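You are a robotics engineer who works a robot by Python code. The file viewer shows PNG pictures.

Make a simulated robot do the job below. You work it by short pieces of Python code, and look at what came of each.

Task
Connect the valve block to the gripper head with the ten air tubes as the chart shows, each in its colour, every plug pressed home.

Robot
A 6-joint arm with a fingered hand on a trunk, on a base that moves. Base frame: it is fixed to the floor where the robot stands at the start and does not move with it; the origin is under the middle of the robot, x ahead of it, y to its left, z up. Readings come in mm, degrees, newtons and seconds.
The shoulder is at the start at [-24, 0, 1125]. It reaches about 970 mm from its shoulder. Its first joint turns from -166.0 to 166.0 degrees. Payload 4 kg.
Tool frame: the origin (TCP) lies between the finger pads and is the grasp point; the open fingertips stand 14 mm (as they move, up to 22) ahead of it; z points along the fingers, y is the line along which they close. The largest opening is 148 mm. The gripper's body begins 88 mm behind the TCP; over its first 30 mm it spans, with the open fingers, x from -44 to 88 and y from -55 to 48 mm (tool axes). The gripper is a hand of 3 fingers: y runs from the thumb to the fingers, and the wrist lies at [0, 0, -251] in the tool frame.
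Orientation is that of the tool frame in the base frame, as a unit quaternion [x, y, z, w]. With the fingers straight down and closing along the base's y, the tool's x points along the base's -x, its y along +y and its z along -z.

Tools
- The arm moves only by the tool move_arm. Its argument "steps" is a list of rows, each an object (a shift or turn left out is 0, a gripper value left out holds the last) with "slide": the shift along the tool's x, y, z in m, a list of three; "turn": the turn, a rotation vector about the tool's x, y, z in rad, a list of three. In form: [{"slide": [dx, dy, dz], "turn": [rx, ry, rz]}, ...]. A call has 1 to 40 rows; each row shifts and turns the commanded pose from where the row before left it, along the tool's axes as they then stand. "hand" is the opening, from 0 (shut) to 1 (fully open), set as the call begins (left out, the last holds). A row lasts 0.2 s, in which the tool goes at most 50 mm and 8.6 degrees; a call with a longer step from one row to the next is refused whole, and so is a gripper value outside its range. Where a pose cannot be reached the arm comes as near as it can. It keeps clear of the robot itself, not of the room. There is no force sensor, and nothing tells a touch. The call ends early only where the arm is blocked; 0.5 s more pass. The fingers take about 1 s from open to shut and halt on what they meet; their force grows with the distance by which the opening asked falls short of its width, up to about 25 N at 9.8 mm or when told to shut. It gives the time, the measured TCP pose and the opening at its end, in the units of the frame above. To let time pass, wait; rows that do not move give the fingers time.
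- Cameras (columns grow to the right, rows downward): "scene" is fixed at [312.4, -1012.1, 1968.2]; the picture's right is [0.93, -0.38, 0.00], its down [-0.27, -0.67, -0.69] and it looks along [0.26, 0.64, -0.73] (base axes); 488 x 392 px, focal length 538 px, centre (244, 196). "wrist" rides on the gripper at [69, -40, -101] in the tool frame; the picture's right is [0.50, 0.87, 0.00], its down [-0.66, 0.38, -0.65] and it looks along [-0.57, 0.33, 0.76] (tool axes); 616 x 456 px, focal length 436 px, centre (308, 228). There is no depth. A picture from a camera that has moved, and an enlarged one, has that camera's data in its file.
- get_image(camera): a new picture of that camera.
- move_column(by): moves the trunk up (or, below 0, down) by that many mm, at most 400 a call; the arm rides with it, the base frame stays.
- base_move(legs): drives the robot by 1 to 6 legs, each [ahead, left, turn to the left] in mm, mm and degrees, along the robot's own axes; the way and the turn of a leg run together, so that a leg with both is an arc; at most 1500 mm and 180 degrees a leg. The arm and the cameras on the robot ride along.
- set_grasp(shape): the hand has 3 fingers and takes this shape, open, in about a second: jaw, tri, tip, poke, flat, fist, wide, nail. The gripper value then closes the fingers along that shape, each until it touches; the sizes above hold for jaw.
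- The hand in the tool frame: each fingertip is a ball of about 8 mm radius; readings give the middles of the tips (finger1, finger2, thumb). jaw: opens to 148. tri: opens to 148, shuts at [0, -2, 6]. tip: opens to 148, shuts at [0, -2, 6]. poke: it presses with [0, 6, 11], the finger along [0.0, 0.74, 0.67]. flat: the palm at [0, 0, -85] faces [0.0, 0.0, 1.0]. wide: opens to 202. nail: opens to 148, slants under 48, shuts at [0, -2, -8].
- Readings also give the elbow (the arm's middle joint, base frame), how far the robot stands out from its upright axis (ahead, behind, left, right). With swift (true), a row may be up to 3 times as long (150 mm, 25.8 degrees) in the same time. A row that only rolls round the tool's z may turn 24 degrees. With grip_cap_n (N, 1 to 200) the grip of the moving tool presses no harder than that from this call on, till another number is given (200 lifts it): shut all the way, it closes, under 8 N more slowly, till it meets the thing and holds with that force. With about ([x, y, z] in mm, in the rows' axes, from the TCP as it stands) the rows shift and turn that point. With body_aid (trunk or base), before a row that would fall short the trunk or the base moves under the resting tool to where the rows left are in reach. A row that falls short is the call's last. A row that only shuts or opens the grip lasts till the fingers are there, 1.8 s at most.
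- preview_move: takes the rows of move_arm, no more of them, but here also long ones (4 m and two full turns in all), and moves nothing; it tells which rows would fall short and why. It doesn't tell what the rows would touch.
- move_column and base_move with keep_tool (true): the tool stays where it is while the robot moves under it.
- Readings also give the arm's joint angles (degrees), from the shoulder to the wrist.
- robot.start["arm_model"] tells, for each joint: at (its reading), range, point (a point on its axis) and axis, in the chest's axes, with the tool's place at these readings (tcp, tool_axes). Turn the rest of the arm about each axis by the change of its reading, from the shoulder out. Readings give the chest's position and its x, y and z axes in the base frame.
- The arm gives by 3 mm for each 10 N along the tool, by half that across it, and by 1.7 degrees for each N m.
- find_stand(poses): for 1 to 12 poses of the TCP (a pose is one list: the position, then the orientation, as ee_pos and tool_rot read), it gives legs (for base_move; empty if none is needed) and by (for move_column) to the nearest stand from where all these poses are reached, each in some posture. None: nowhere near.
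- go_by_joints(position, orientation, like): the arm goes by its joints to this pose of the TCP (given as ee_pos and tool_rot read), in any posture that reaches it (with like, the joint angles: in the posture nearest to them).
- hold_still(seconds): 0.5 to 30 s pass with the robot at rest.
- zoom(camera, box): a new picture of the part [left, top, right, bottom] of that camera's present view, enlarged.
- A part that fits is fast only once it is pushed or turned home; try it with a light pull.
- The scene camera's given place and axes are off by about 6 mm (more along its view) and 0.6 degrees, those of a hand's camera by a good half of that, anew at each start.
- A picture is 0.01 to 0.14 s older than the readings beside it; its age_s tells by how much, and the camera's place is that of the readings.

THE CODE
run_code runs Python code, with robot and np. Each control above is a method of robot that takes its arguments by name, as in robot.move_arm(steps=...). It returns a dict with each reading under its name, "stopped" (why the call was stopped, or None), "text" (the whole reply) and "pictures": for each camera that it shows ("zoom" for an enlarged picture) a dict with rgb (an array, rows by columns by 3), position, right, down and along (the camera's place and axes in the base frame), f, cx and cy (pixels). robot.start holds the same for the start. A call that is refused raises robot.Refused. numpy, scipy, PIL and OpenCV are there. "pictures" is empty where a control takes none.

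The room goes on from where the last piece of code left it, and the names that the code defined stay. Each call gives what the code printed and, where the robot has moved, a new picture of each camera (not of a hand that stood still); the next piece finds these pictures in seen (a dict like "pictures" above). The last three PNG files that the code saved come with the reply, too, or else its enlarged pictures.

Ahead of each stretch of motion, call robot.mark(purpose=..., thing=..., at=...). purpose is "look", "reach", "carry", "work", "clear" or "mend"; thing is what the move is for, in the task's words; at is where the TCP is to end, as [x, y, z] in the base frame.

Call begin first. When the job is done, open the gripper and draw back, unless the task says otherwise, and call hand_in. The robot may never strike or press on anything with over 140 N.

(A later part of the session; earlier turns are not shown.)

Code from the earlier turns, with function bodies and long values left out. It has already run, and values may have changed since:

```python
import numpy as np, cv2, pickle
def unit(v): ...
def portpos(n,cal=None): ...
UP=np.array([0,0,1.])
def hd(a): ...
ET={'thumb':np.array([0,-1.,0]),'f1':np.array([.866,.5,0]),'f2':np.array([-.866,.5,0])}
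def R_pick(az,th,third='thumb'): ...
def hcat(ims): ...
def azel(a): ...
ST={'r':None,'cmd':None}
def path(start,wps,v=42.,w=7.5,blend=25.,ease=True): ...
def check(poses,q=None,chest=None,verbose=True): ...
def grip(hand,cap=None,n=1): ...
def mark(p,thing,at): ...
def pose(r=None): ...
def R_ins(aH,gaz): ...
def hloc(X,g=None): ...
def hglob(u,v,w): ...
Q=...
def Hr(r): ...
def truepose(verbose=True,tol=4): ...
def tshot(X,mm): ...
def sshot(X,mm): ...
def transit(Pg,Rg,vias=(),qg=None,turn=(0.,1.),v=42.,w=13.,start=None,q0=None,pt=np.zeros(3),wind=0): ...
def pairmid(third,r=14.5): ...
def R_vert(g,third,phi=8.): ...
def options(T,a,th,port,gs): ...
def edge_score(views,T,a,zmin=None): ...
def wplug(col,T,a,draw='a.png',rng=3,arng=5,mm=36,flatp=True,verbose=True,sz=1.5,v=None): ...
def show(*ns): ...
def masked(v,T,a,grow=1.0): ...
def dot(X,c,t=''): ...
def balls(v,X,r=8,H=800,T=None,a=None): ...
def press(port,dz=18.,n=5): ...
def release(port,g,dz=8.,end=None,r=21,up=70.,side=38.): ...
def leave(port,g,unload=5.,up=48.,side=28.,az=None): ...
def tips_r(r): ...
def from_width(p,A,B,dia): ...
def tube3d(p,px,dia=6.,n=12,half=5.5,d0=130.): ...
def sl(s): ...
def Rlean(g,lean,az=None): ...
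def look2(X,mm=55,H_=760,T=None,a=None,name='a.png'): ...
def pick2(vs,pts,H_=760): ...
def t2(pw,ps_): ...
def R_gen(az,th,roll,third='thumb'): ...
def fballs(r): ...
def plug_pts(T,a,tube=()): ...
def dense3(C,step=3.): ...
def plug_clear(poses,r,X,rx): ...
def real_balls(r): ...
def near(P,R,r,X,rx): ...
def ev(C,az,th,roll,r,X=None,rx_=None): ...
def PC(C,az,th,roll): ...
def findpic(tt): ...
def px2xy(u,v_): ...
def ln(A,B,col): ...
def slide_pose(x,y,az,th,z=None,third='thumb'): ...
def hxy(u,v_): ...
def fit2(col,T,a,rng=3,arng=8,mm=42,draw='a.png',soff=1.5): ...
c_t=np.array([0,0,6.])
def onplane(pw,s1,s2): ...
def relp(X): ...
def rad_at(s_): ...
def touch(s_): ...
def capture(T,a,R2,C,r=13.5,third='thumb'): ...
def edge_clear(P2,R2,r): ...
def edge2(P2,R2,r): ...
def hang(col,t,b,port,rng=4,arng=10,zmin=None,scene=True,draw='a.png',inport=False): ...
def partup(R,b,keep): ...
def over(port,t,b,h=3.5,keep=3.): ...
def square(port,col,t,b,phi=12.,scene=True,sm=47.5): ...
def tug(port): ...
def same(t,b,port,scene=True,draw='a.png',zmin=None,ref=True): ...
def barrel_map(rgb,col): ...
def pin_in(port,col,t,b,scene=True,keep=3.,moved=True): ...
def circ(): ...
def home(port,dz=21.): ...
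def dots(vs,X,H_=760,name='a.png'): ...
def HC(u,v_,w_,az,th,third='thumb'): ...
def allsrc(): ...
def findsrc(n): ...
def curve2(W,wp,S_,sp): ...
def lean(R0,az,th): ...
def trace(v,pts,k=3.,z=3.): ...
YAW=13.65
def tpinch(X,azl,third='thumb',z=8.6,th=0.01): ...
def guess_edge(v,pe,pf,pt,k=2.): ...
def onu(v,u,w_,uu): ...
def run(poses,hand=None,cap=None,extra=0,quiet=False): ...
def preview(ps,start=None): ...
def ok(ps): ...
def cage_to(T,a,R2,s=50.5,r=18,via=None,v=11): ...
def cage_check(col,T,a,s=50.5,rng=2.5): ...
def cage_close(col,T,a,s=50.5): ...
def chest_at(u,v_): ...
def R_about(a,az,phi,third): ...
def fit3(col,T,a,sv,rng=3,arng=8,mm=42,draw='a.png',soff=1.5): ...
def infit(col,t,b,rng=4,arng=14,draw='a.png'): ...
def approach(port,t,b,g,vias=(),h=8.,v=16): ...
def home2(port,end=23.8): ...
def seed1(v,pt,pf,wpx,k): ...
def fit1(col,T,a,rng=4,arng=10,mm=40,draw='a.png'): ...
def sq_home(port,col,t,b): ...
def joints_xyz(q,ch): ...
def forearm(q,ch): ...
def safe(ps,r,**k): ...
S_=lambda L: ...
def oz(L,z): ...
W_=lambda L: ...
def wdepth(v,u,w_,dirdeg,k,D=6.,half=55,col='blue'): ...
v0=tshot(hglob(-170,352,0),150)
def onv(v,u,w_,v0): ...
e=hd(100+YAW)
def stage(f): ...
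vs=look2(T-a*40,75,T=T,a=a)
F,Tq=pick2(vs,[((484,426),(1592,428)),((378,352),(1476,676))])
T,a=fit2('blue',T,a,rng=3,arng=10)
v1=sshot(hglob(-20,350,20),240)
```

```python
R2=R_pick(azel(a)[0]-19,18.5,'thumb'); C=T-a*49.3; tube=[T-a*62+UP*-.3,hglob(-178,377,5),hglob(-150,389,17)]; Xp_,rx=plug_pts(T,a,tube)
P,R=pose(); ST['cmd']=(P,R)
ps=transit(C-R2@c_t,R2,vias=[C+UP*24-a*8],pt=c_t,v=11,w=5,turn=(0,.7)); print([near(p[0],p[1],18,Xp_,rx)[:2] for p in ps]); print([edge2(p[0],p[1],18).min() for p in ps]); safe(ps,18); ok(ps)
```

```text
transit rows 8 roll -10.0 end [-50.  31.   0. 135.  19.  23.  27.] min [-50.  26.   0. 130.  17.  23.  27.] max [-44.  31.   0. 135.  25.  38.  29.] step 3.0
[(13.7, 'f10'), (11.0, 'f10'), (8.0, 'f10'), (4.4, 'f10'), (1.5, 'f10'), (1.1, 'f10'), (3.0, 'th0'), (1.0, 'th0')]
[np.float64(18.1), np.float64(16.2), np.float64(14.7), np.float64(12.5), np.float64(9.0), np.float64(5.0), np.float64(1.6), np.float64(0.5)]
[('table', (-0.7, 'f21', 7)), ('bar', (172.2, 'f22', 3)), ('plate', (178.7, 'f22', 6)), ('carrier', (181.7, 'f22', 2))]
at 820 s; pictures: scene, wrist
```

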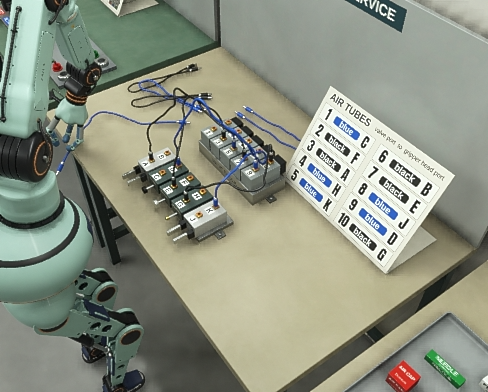

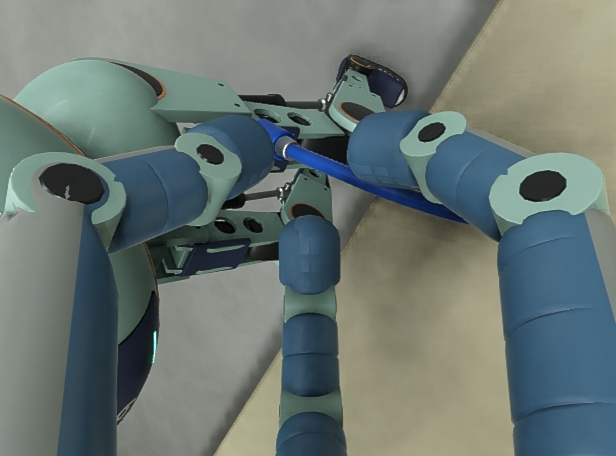

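```python
side=hd(azel(a)[0]+90); print(hloc(T+side*10)-hloc(T))
ps=transit(C-R2@c_t,R2,vias=[C+UP*24-a*8+side*2.5,C+UP*9-a*2+side*1.5],pt=c_t,v=9,w=5,turn=(0,.6)); print([near(p[0],p[1],18,Xp_,rx)[:2] for p in ps]); safe(ps,18); ok(ps)
mark('reach','blue tube 4-H',ps[-1][0]); run(ps,hand=Hr(18),extra=1)
T,a=cage_check('blue',T,a,s=49.3)
```

```text
[ 3.9  -9.21  0.  ]
transit rows 9 roll -10.0 end [-50.  31.   0. 135.  19.  23.  27.] min [-50.  26.   0. 130.  17.  23.  27.] max [-44.  31.   0. 135.  25.  38.  30.] step 2.0
[(13.9, 'f10'), (11.4, 'f10'), (8.5, 'f10'), (5.2, 'f10'), (1.8, 'f10'), (-0.6, 'f10'), (0.4, 'f10'), (2.5, 'th0'), (1.0, 'th0')]
[('table', (-0.7, 'f21', 8)), ('bar', (170.8, 'f22', 4)), ('plate', (177.7, 'f22', 5)), ('carrier', (180.3, 'f22', 3))]
t 822.3 P [252.02 321.18 838.57] dP [-1.78  1.69  0.6 ] dR [-0.2   0.16 -0.21] w 19.3 tips [[16.0, 9.0, 6.0], [-15.1, 9.6, 6.1], [0.0, -17.7, 6.1]] q [-50.  31.   0. 135.  19.  24.  28.]
refined [219.98 296.08 801.98] (-143.5, -37.4) n 242 inl 146 med 0.112 off [ 0.14 -0.42] sd [0.08 0.28 0.57]
tip H [-252.6  345.7  -47.2] (-143.5, -37.4) s50 [-216.   361.2  -16.9]
f1: s 58.4 lat -14.1 up -9.4 z -19.2 | f2: s 50.6 lat 15.5 up -3.7 z -19.4 | th: s 40.4 lat -7.2 up 15.0 z -10.7 r [18.4 17.9 17.7] tz [6.  6.1 6.1]
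centre off: along -0.5 tool xy [ 1.7 -1.1 -0.2]
at 822 s; pictures: scene, wrist, a.png
```

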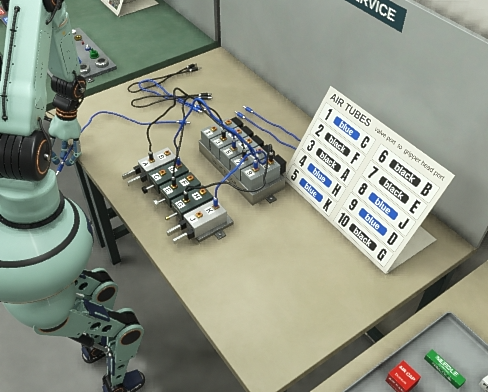

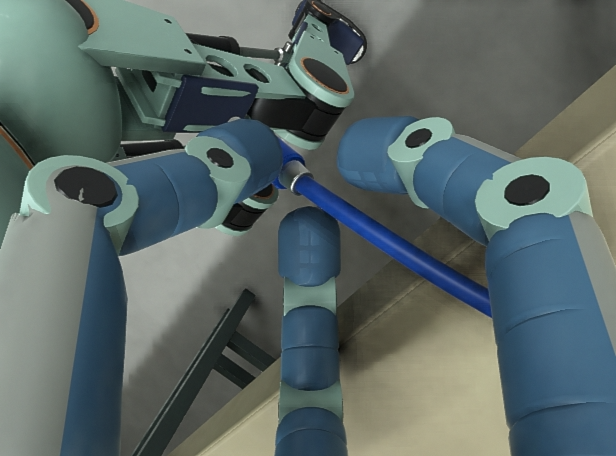

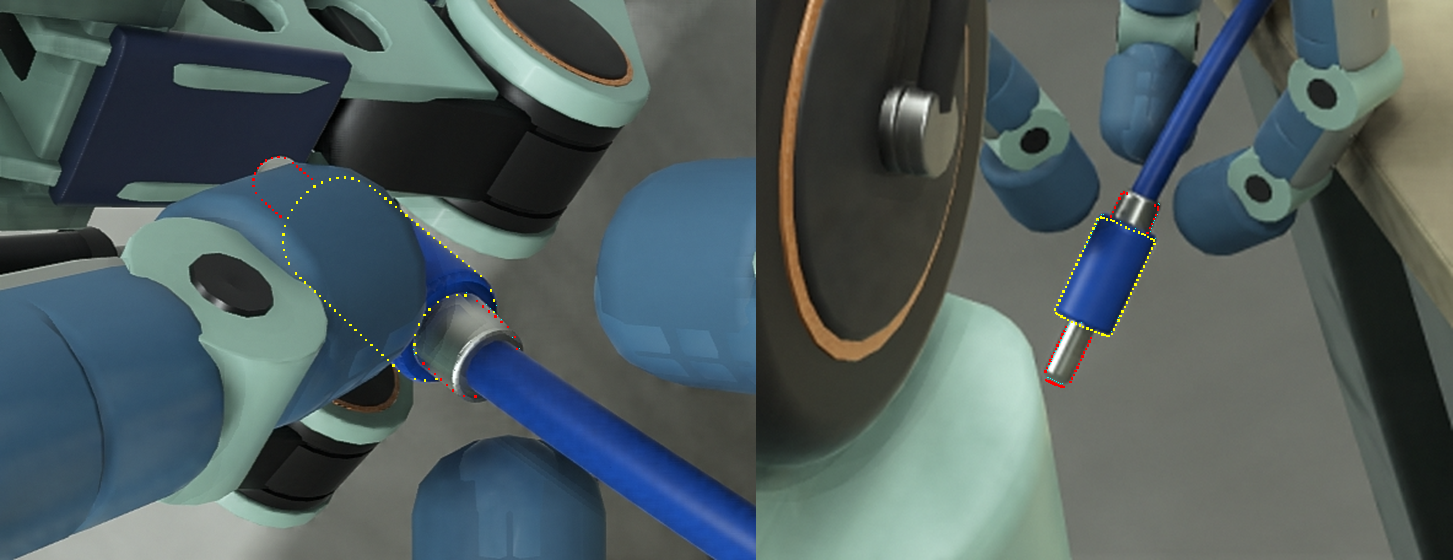

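```python
P,R=pose(); d=(T-a*49.3)-circ(); Pc,Rc=ST['cmd']; run([(Pc+d*.8,Rc)],quiet=True); grip(0,14)
b=unit(np.array([0,0,1.])+ET['thumb']*np.tan(np.radians(25))); t=c_t+b*53
t,b=infit('blue',t,b)
```

```text
t 824.3 P [255.29 320.96 837.63] dP [0.58 2.72 0.32] dR [-0.11  0.06 -0.14] w 0.0 tips [[8.4, 2.9, 8.7], [-10.1, 2.6, 8.5], [0.6, -11.0, 6.2]] q [-50.  31.   0. 135.  19.  24.  28.]
t [ -4.15 -24.28  54.57] b [-0.08 -0.44  0.9 ] phi 26.3 s 52.2
at 825 s; pictures: scene, wrist, a.png
```

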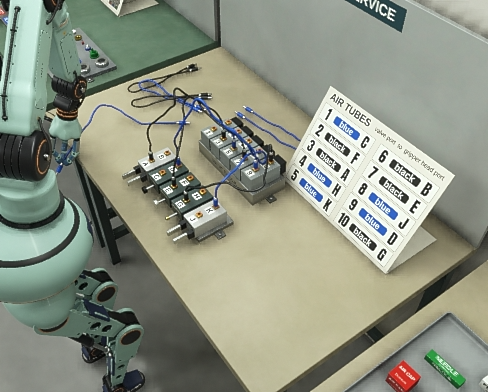

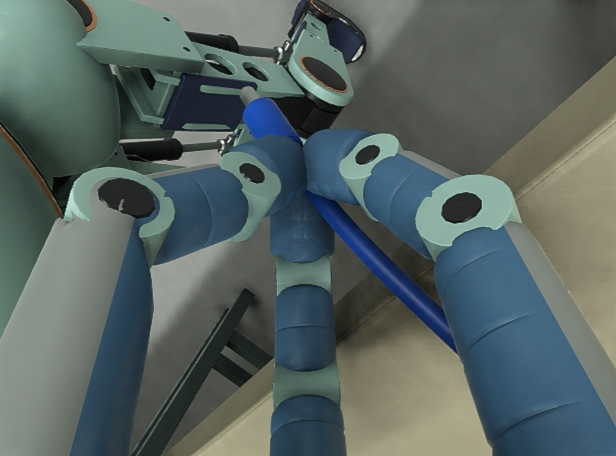

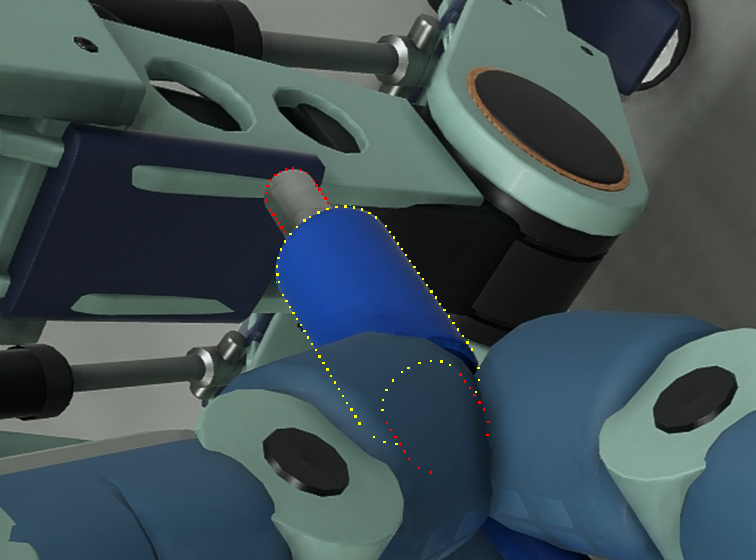

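```python
P,R=pose(); ST['cmd']=(P,R); c0=hloc(P+R@c_t)
Ra=R_ins(b,-15+YAW); Ca=hglob(-150,290,480)
ps1=transit(Ca-Ra@c_t,Ra,vias=[hglob(*(c0+[-1,0,25])),hglob(-205,358,90),hglob(-165,340,280)],pt=c_t,v=34,w=8,turn=(.15,1.)); safe(ps1,10); ok(ps1)
mark('carry','blue tube 4-H',ps1[-1][0]); run(ps1,extra=1)
v1=sshot(hglob(-60,280,170),300); balls(v1,[],H=800).save('a.png')
```

```text
transit rows 20 roll 30.0 end [-80. -24.   0. 107. -34.  97. 100.] min [-80. -24.   0. 107. -34.  24.  28.] max [-50.  31.   0. 135.  19.  97. 100.] step 7.0
[('table', (4.2, 'f21', 0)), ('bar', (178.6, 'f22', 0)), ('plate', (184.8, 'f22', 0)), ('carrier', (188.8, 'f22', 2))]
Traceback (most recent call last):
  File "code475", line 3, in <module>
    ps1=transit(Ca-Ra@c_t,Ra,vias=[hglob(*(c0+[-1,0,25])),hglob(-205,358,90),hglob(-165,340,280)],pt=c_t,v=34,w=8,turn=(.15,1.)); safe(ps1,10); ok(ps1)
                                                                                                                                                ~~^^^^^
  File "code369", line 3, in ok
    if not s_.startswith('every row'): raise RuntimeError(s_.split('\n')[0])
                                       ^^^^^^^^^^^^^^^^^^^^^^^^^^^^^^^^^^^^^
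RuntimeError: would fall short: row 16, 17, 18, 19 (row 16: the arm would meet the robot's body; short by 11.0 mm and 1.0 degrees; no clear posture reaches the last pose from here; it does with the base -71.0 mm ahead and 71.0 to the left; it does with the tool turned by [5.0, 29.0, 2.0] degrees about the base axes; with body_aid the robot looks for a place from which the rows are in reach)
at 825 s; pictures: scene, wrist
```

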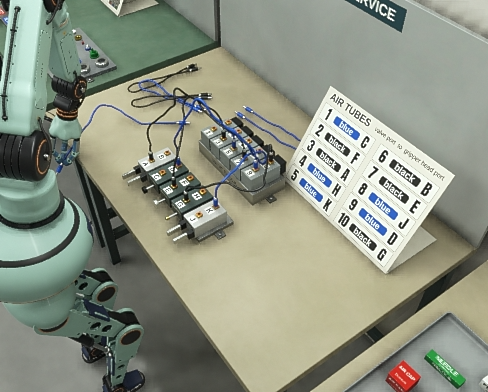

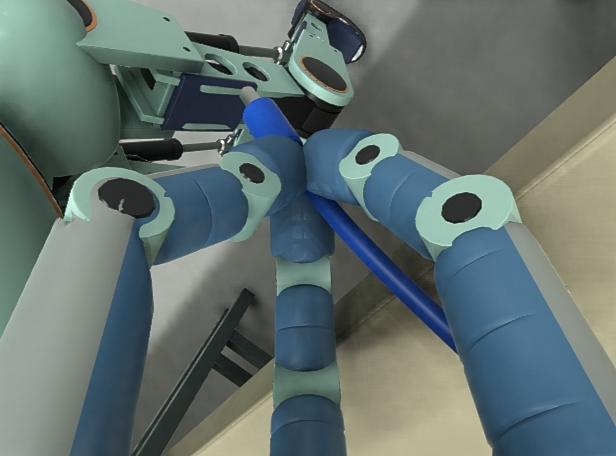

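```python
Ra=R_ins(b,-140+YAW); Ca=hglob(-175,-185,450)
ps1=transit(Ca-Ra@c_t,Ra,vias=[hglob(*(c0+[-1,0,25])),hglob(-203,358,90),hglob(-160,340,290),hglob(-135,250,460),hglob(-140,60,485)],pt=c_t,v=38,w=8,turn=(.25,.95)); safe(ps1,10); ok(ps1)
print([ (hloc(p[0]+p[1]@c_t).round().tolist(),round(azel(p[1]@ET['thumb'])[0]-YAW)) for p in ps1[::3]])
```

```text
transit rows 37 roll 156.0 end [ 45. -12.   0.  98. -21.  90. 105.] min [-50. -20.   0.  96. -21.  24.  28.] max [ 45.  31.   0. 135.  19. 115. 106.] step 7.0
[('table', (2.9, 'f21', 0)), ('bar', (178.6, 'f22', 3)), ('plate', (184.6, 'f22', 0)), ('carrier', (188.7, 'f22', 3))]
[([-214.0, 361.0, -15.0], -176), ([-213.0, 361.0, 17.0], -176), ([-203.0, 358.0, 86.0], -176), ([-184.0, 350.0, 178.0], -177), ([-166.0, 336.0, 269.0], -187), ([-150.0, 304.0, 356.0], 151), ([-140.0, 250.0, 432.0], 129), ([-137.0, 166.0, 471.0], 109), ([-142.0, 72.0, 478.0], 88), ([-152.0, -22.0, 473.0], 66), ([-164.0, -110.0, 461.0], 43), ([-172.0, -166.0, 453.0], 30), ([-175.0, -185.0, 450.0], 29)]
at 825 s; pictures: scene, wrist
```

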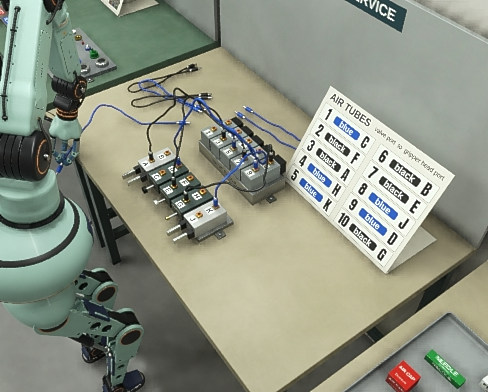

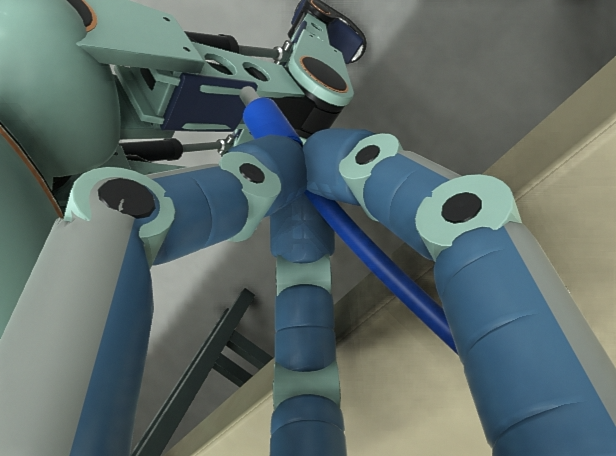

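```python
Rm=R_pick(130+YAW,-6,'thumb'); Cm=hglob(-140,300,485)
ps1=transit(Cm-Rm@c_t,Rm,vias=[hglob(*(c0+[-1,0,25])),hglob(-203,358,90),hglob(-160,345,290)],pt=c_t,v=38,w=8,turn=(.3,1.)); safe(ps1,10); ok(ps1)
mark('carry','blue tube 4-H',ps1[-1][0]); run(ps1,extra=2)
v1=sshot(hglob(-80,250,190),300); balls(v1,[],H=800).save('a.png')
```

```text
transit rows 18 roll 55.0 end [-58. -17.   0.  94. -12. 100. 105.] min [-58. -17.   0.  94. -12.  24.  28.] max [-49.  31.   0. 135.  19. 100. 105.] step 8.0
[('table', (4.8, 'f21', 0)), ('bar', (178.6, 'f22', 0)), ('plate', (184.9, 'f22', 0)), ('carrier', (188.6, 'f22', 2))]
Traceback (most recent call last):
  File "code477", line 2, in <module>
    ps1=transit(Cm-Rm@c_t,Rm,vias=[hglob(*(c0+[-1,0,25])),hglob(-203,358,90),hglob(-160,345,290)],pt=c_t,v=38,w=8,turn=(.3,1.)); safe(ps1,10); ok(ps1)
                                                                                                                                               ~~^^^^^
  File "code369", line 3, in ok
    if not s_.startswith('every row'): raise RuntimeError(s_.split('\n')[0])
                                       ^^^^^^^^^^^^^^^^^^^^^^^^^^^^^^^^^^^^^
RuntimeError: would fall short: row 16, 17, 18 (row 16: the arm would meet the robot's body; short by 19.0 mm and 4.0 degrees; no clear posture reaches the last pose from here; it does with the base 0.0 mm ahead and 100.0 to the left; it does with the tool turned by [9.0, 12.0, 0.0] degrees about the base axes; with body_aid the robot looks for a place from which the rows are in reach)
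at 825 s; pictures: scene, wrist
```

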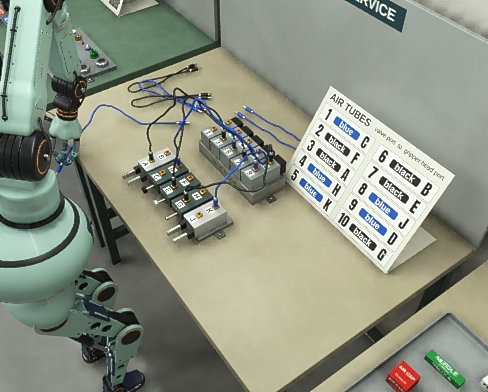

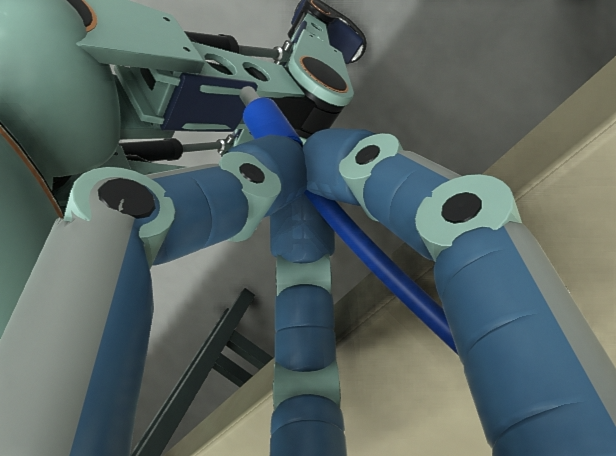

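```python
Rm=lean(R_pick(125+YAW,0.01,'thumb'),180+YAW,20); Cm=hglob(-135,300,480)
ps1=transit(Cm-Rm@c_t,Rm,vias=[hglob(*(c0+[-1,0,25])),hglob(-203,358,90),hglob(-160,345,290)],pt=c_t,v=38,w=8,turn=(.3,1.)); safe(ps1,10); ok(ps1)
mark('carry','blue tube 4-H',ps1[-1][0]); run(ps1,extra=2)
v1=sshot(hglob(-80,250,190),300); balls(v1,[],H=800).save('a.png')
```

```text
transit rows 18 roll 59.0 end [-39.  -8.   0.  87.   8. 111.  95.] min [-50.  -9.   0.  87.   8.  24.  28.] max [-39.  31.   0. 135.  19. 111.  95.] step 6.0
[('table', (4.8, 'f21', 0)), ('bar', (178.6, 'f22', 0)), ('plate', (184.9, 'f22', 0)), ('carrier', (188.6, 'f22', 2))]
t 829.3 P [ 347.13  277.53 1334.19] dP [ 0.07 -2.36 -0.65] dR [ 0.18 -0.24  0.28] w 0.0 tips [[6.7, 0.3, 6.1], [-8.8, 3.2, 8.0], [-0.2, -9.2, 4.6]] q [-39.  -8.   0.  88.   8. 110.  95.]
at 831 s; pictures: scene, wrist, a.png
```

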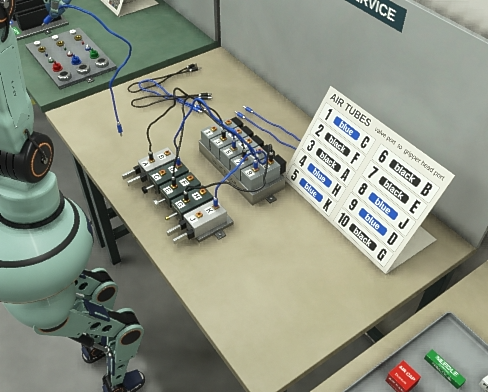

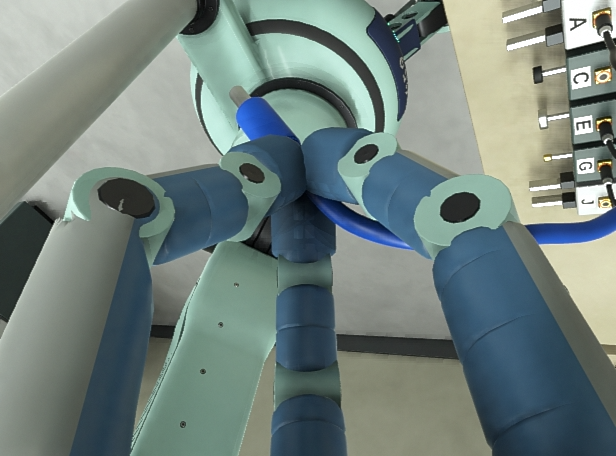

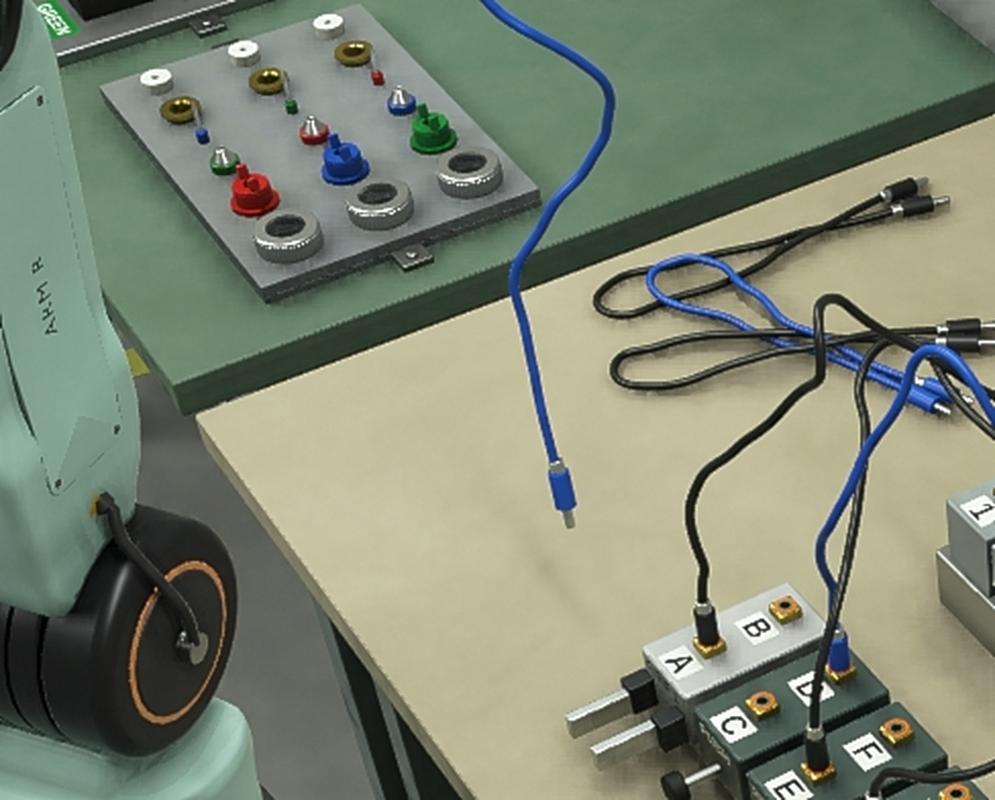

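```python
t,b=infit('blue',t,b,rng=2,arng=8)
P,R=pose(); ST['cmd']=(P,R)
Ra=R_ins(b,-140+YAW); Ca=hglob(-175,-190,300)
ps1=transit(Ca-Ra@c_t,Ra,vias=[hglob(-152,160,485),hglob(-160,0,480),hglob(-178,-160,440)],pt=c_t,v=36,w=9,turn=(0,.6)); safe(ps1,10); ok(ps1)
mark('carry','blue tube 4-H',ps1[-1][0]); run(ps1,extra=2)
truepose(); v1=sshot(hglob(-40,-60,90),300); v0=tshot(hglob(20,-60,110),170); vs=[v0,v1]; hcat([balls(v_,[],H=760) for v_ in vs]).save('a.png')
```

```text
t [ -4.83 -28.11  52.04] b [-0.1  -0.52  0.85] phi 32.1 s 53.1
roll 100.0 fails 17.6 [-39. -20.   0.  88. -29.  70.  95.] [ 39.  -7.   0. 120.   8. 115. 133.]
roll -260.0 fails 70.8 [ -39.  -20.    0.   88.  -29.   70. -172.] [ 39.  -7.   0. 120.   8. 115.  95.]
Traceback (most recent call last):
  File "code479", line 4, in <module>
    ps1=transit(Ca-Ra@c_t,Ra,vias=[hglob(-152,160,485),hglob(-160,0,480),hglob(-178,-160,440)],pt=c_t,v=36,w=9,turn=(0,.6)); safe(ps1,10); ok(ps1)
RuntimeError: no way
at 831 s; pictures: a.png
```

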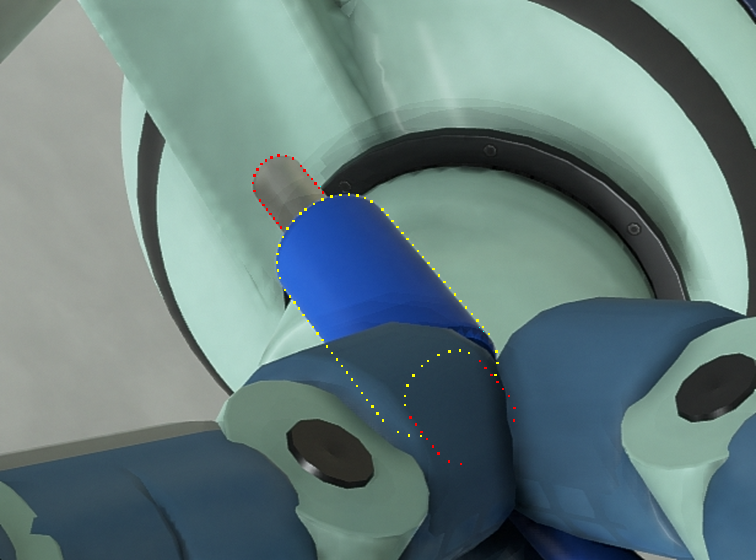

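```python
def wp(c,R,v=None):
    w_=(hglob(*c)-R@c_t,R); return w_ if v is None else w_+(v,)
Rv=lambda az,laz=180,th=0:lean(R_pick(az+YAW,0.01,'thumb'),laz+YAW,th)
ps1=path((P,R),[wp((-150,170,483),Rv(85,180,13)),wp((-160,10,478),Rv(50,180,10)),wp((-178,-160,440),Rv(35,215,20)),wp((-175,-190,300),Ra)],v=36,w=9)
e,Q=check(ps1,verbose=False); print(len(ps1),e,Q.min(0).round(),Q.max(0).round()); safe(ps1,10); ok(ps1)
mark('carry','blue tube 4-H',ps1[-1][0]); run(ps1,extra=2)
truepose(); v1=sshot(hglob(-40,-60,90),300); v0=tshot(hglob(20,-60,110),170); vs=[v0,v1]; hcat([balls(v_,[],H=760) for v_ in vs]).save('a.png')
```

```text
20 0.0253133068377531 [-39. -26.   0.  88. -29.  70.  95.] [ 46.  -7.   0. 120.   8. 110. 124.]
[('plugG', (240.8, 'th2', 19)), ('plugK', (250.3, 'th2', 19)), ('mod', (251.7, 'th0', 19)), ('bar', (253.4, 'th0', 19))]
Traceback (most recent call last):
  File "code480", line 5, in <module>
    e,Q=check(ps1,verbose=False); print(len(ps1),e,Q.min(0).round(),Q.max(0).round()); safe(ps1,10); ok(ps1)
                                                                                                     ~~^^^^^
  File "code369", line 3, in ok
    if not s_.startswith('every row'): raise RuntimeError(s_.split('\n')[0])
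                                       ^^^^^^^^^^^^^^^^^^^^^^^^^^^^^^^^^^^^^
RuntimeError: would fall short: row 12, 13, 14, 15 (row 12: the arm would meet the robot's body; short by 6.0 mm and 1.0 degrees; another posture of the arm reaches the last pose; with body_aid the robot looks for a place from which the rows are in reach)
at 831 s; pictures: scene, wrist
```

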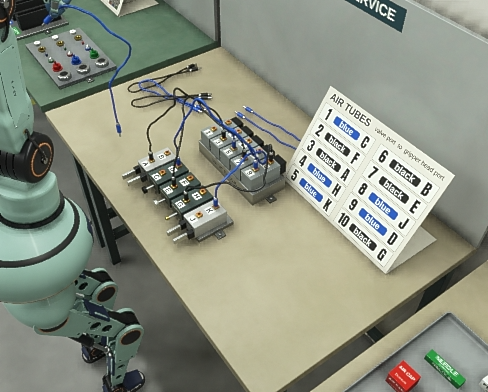

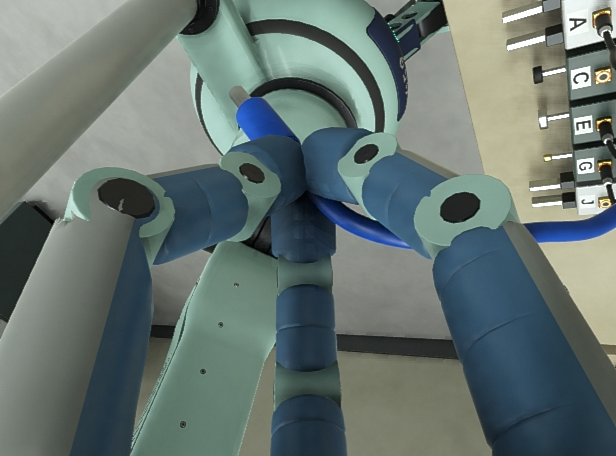

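```python
ps1=path((P,R),[wp((-135,170,478),Rv(82,180,15)),wp((-130,10,470),Rv(48,180,14)),wp((-150,-165,435),Rv(35,200,20)),wp((-172,-195,300),Ra)],v=36,w=9)
e,Q=check(ps1,verbose=False); print(len(ps1),e,Q.min(0).round(),Q.max(0).round()); safe(ps1,10); ok(ps1)
mark('carry','blue tube 4-H',ps1[-1][0]); run(ps1,extra=2)
truepose(); v1=sshot(hglob(-40,-60,90),300); v0=tshot(hglob(20,-60,110),170); vs=[v0,v1]; hcat([balls(v_,[],H=760) for v_ in vs]).save('a.png')
```

```text
20 0.01673041542390106 [-39. -21.   0.  88. -29.  70.  95.] [ 44.  -6.   0. 119.   8. 110. 123.]
[('plugG', (241.5, 'th2', 19)), ('plugK', (249.2, 'th2', 19)), ('mod', (251.1, 'th0', 19)), ('bar', (253.7, 'th0', 19))]
t 835.9 P [ 422.14 -207.92 1155.21] dP [-5.7  -0.15  0.93] dR [ 0.22  0.18 -0.42] w 0.0 tips [[6.6, 0.5, 6.2], [-9.8, 4.1, 7.7], [-0.2, -9.2, 4.6]] q [ 40.  -6.   0. 120. -29.  70. 123.]
no ports seen
at 837 s; pictures: scene, wrist, a.png
```

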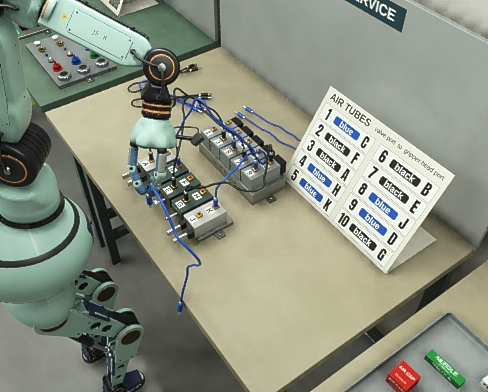

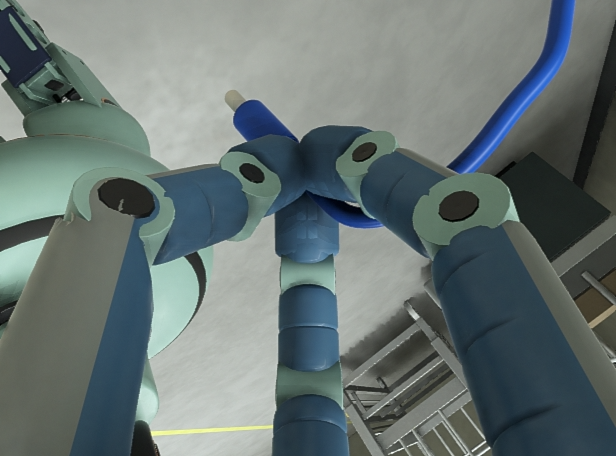

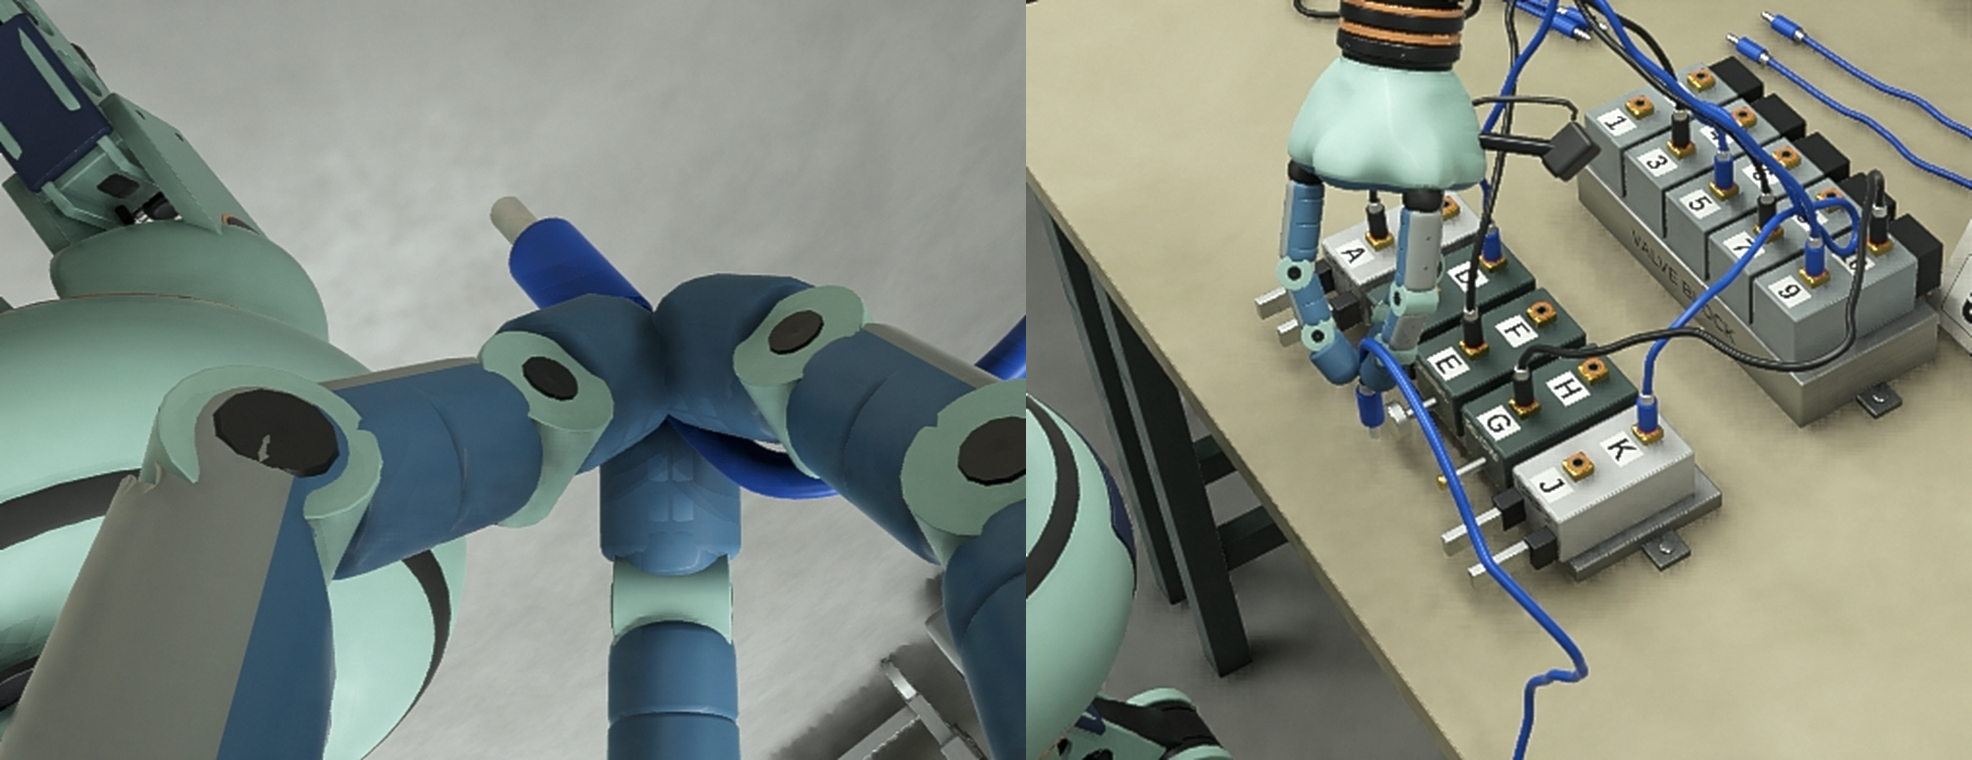

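```python
P,R=truepose(verbose=False); T,a=fit2('blue',P+R@t,R@b,rng=4,arng=10,draw='b.png'); t=R.T@(T-P); b=R.T@a; print(t,b,np.degrees(np.arccos(b[2])))
P,R=pose(); ST['cmd']=(P,R); R2=R_ins(b,-145+YAW); Tg=hglob(15,-62,170)
ps=transit(Tg-R2@t,R2,vias=[hglob(-70,-120,205)],pt=t,v=22); safe(ps,10); ok(ps); mark('carry',ST['thing'],ps[-1][0]); run(ps,extra=1)
truepose(); v1=sshot(hglob(50,-60,140),170); v0=tshot(hglob(20,-75,120),110); vs=[v0,v1]; hcat([balls(v_,[],H=760) for v_ in vs]).save('a.png')
```

```text
refined [ 419.05 -209.24 1093.92] (104.0, -86.7) n 241 inl 175 med 0.08 off [-0.13 -1.22] sd [0.39 0.08 0.46]
tip H [-178.4 -192.3  244.7] (104.0, -86.7) s50 [-178.4 -195.1  294.6]
f1: s 56.9 lat -4.5 up -4.7 z 301.3 | f2: s 55.3 lat 7.1 up 7.5 z 300.3 | th: s 51.9 lat -9.1 up 5.2 z 296.8 r [ 6.6 10.6  9.2] tz [6.2 7.7 4.6]
[ -7.84 -28.97  53.12] [-0.14 -0.55  0.82] 34.58058265188906
transit rows 15 roll 8.0 end [  9.  18.   0. 100. -23.  82. 158.] min [  9.  -6.   0. 100. -29.  70. 123.] max [ 40.  18.   0. 120. -23.  82. 158.] step 4.0
[('plugG', (117.6, 'th0', 13)), ('plugK', (125.3, 'th0', 14)), ('plugE', (129.4, 'f20', 14)), ('plug7', (131.3, 'th2', 14))]
t 840.7 P [ 580.13  -30.68 1080.82] dP [0.1  2.35 0.85] dR [ 0.04 -0.32  0.13] w 0.0 tips [[6.6, 0.5, 6.2], [-9.8, 4.1, 7.7], [-0.2, -9.2, 4.6]] q [  9.  18.   0.  99. -23.  82. 158.]
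ports ['F'] shift [-0.12 -0.49 -0.02] rot [-0.02  0.01  0.01] res 0.02
at 842 s; pictures: scene, wrist, b.png, a.png
```

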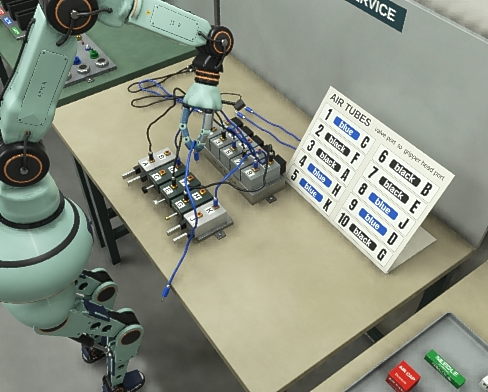

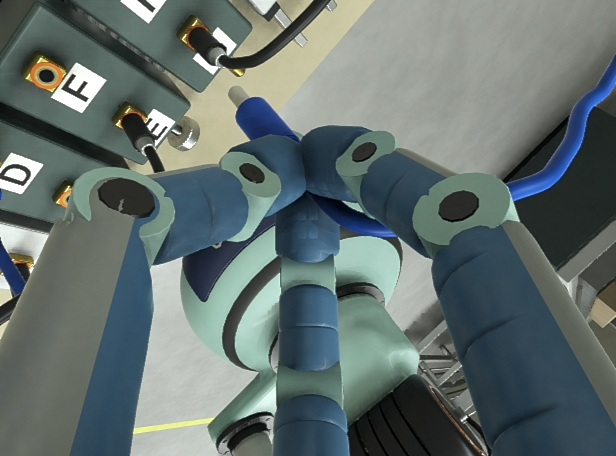

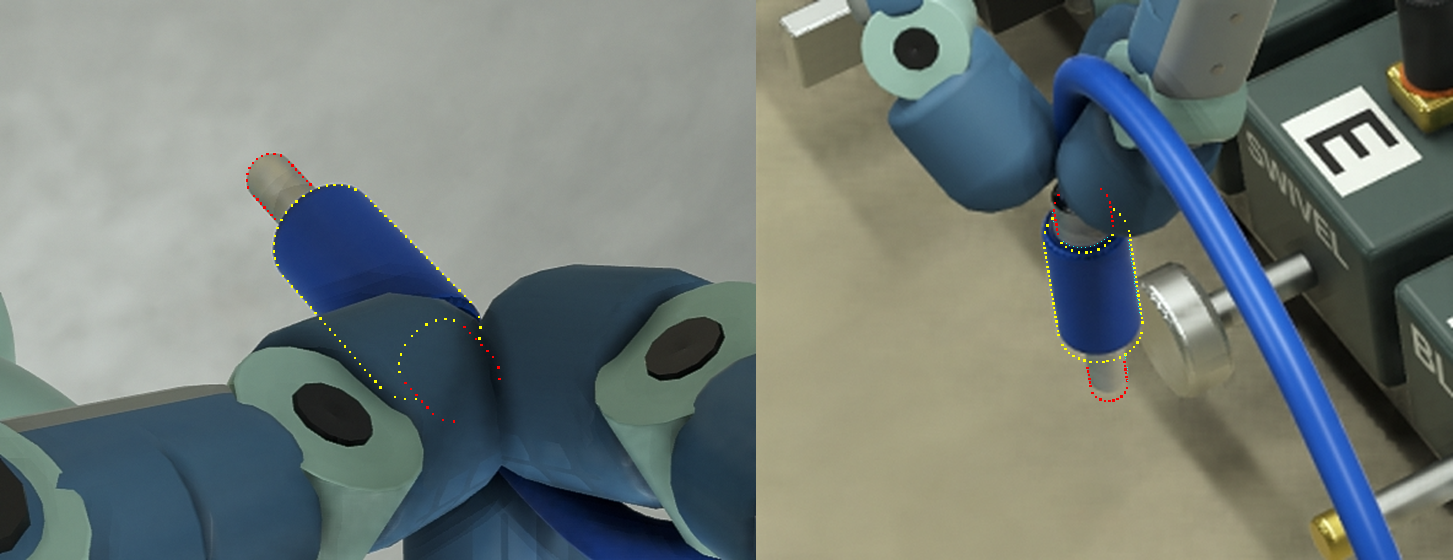

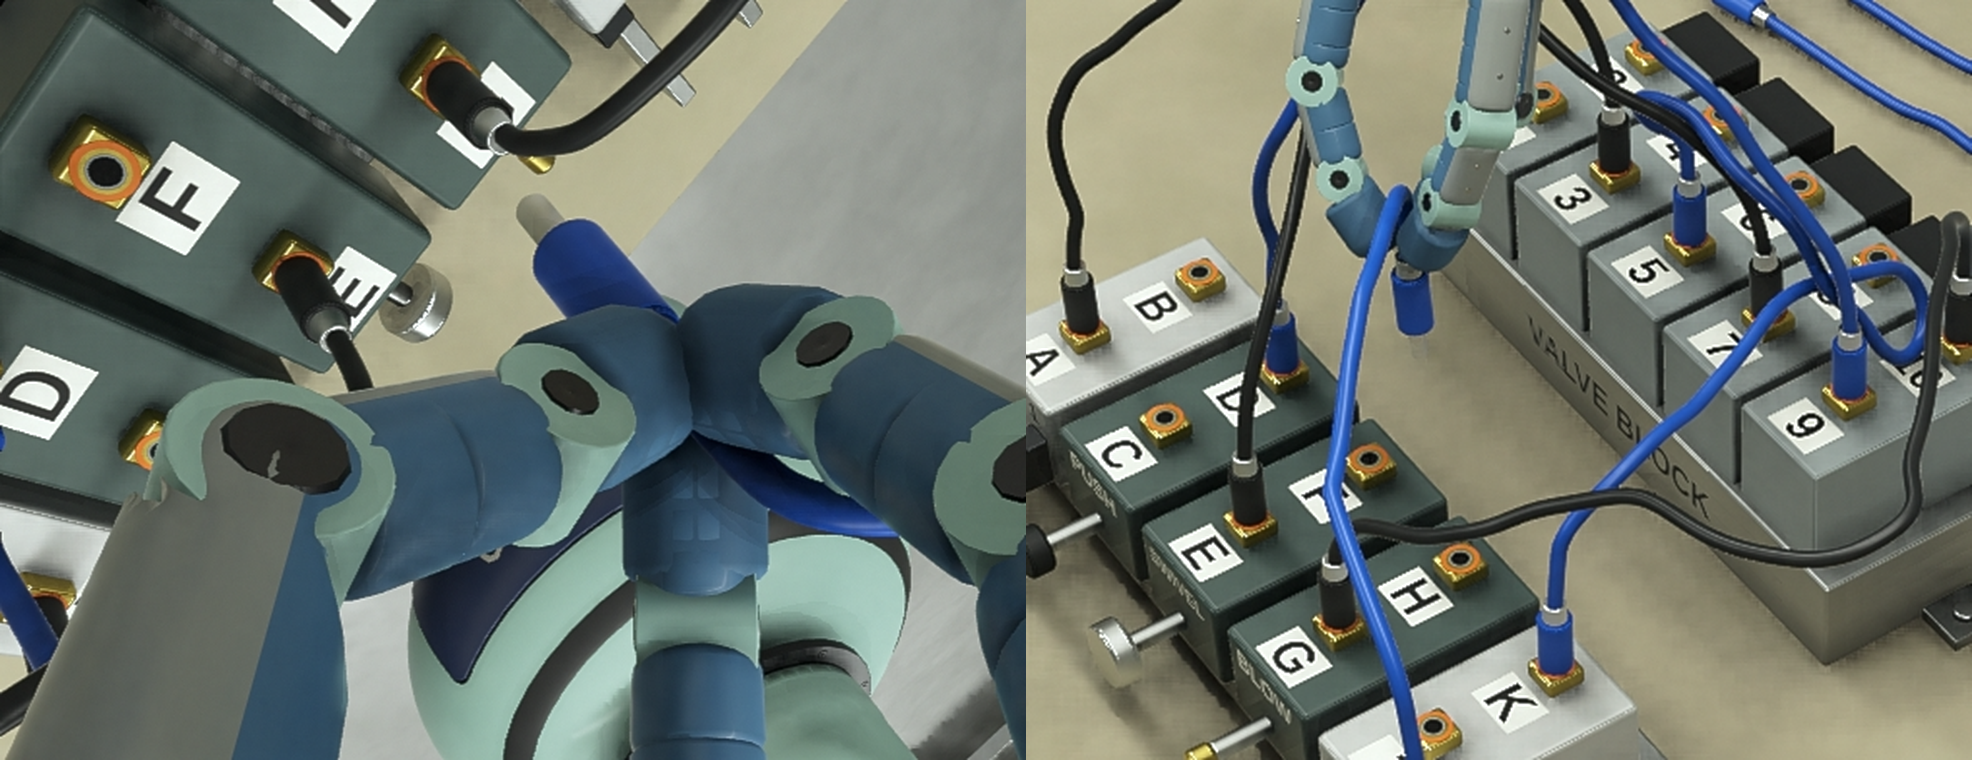

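```python
k0=vs[0]['rgb'].shape[0]/760; k1=vs[1]['rgb'].shape[0]/760
A=curve2(vs[0],W_([(525,142),(570,140),(620,115),(670,72),(725,10)]),vs[1],S_([(1335,560),(1342,537),(1380,528),(1440,535),(1500,528),(1560,510),(1620,497),(1680,510)]))
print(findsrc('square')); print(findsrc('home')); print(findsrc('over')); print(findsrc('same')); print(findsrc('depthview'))
```

```text
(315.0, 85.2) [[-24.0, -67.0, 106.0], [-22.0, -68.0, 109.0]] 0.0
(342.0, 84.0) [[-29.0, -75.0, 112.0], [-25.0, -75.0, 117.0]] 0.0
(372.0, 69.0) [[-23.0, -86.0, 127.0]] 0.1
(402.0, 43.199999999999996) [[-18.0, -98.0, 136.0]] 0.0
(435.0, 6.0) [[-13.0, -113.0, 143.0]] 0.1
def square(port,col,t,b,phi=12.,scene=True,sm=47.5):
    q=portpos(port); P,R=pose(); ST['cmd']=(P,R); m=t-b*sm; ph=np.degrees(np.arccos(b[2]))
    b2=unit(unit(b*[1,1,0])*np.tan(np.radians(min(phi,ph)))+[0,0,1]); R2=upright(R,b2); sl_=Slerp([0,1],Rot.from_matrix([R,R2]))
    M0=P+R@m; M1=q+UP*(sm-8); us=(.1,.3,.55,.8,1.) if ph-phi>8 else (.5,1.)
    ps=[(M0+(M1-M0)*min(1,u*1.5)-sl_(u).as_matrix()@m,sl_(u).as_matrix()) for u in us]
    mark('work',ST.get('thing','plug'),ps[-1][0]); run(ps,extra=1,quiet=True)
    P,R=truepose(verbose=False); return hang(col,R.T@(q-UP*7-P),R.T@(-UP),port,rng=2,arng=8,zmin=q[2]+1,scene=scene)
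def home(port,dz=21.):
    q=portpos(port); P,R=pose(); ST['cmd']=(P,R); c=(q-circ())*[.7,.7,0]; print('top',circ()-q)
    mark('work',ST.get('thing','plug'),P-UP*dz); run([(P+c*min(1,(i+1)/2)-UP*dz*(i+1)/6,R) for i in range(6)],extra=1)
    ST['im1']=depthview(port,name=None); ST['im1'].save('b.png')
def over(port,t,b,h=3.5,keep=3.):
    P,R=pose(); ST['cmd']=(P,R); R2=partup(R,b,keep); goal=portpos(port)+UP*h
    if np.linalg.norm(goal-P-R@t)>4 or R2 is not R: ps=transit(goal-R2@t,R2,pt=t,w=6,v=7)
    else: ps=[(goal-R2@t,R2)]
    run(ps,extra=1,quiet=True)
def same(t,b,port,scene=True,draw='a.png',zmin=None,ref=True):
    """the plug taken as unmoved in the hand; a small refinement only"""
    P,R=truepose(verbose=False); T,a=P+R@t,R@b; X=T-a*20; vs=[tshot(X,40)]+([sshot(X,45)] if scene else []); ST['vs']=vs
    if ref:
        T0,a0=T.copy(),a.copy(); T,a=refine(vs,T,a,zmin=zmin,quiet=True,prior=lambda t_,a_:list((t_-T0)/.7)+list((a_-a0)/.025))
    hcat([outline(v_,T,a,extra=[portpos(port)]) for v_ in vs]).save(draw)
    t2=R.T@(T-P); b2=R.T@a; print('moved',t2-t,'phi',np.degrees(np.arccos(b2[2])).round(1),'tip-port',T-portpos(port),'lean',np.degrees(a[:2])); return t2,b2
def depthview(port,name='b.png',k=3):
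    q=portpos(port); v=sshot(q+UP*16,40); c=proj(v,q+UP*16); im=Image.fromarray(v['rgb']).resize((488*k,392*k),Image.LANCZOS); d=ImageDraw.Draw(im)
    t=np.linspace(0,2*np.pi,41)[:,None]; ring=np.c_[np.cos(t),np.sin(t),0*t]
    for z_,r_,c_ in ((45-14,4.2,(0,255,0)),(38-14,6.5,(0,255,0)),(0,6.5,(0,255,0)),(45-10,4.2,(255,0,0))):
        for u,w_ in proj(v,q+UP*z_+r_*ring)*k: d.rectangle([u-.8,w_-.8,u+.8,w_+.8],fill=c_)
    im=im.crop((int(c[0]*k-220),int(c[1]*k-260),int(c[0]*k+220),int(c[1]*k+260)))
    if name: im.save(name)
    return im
at 842 s; pictures: none, as the robot has not moved
```

```python
approach('H',t,b,-145+YAW,vias=[portpos('H')+UP*55+hd(180+YAW)*2],h=8)
t,b=hang('blue',t,b,'H')
```

```text
transit rows 9 roll -0.0 end [  9.  27.   0. 102. -24.  71. 163.] min [  9.  18.   0.  99. -24.  71. 158.] max [  9.  27.   0. 102. -23.  82. 163.] step 1.0
[('plugG', (41.3, 'f20', 8)), ('fitH', (47.5, 'th0', 8)), ('plugK', (49.4, 'f10', 8)), ('mod', (55.6, 'th0', 8))]
t 843.7 P [591.31 -31.86 982.76] dP [ 0.11  0.52 -0.43] dR [-0.09 -0.14  0.08] w 0.0 tips [[6.6, 0.5, 6.2], [-9.8, 4.1, 7.7], [-0.2, -9.2, 4.6]] q [  9.  27.   0. 102. -24.  71. 163.]
refined [588.31 -37.19 924.13] (-67.5, -88.0) n 190 inl 134 med 0.058 off [0.15 0.03] sd [0.19 0.03 0.23]
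t [ -5.59 -28.84  52.11] b [-0.11 -0.54  0.83] phi 33.7 tip-port [ 0.88 -0.87  9.7 ] lean [ 0.78 -1.88]
at 844 s; pictures: scene, wrist, a.png
```

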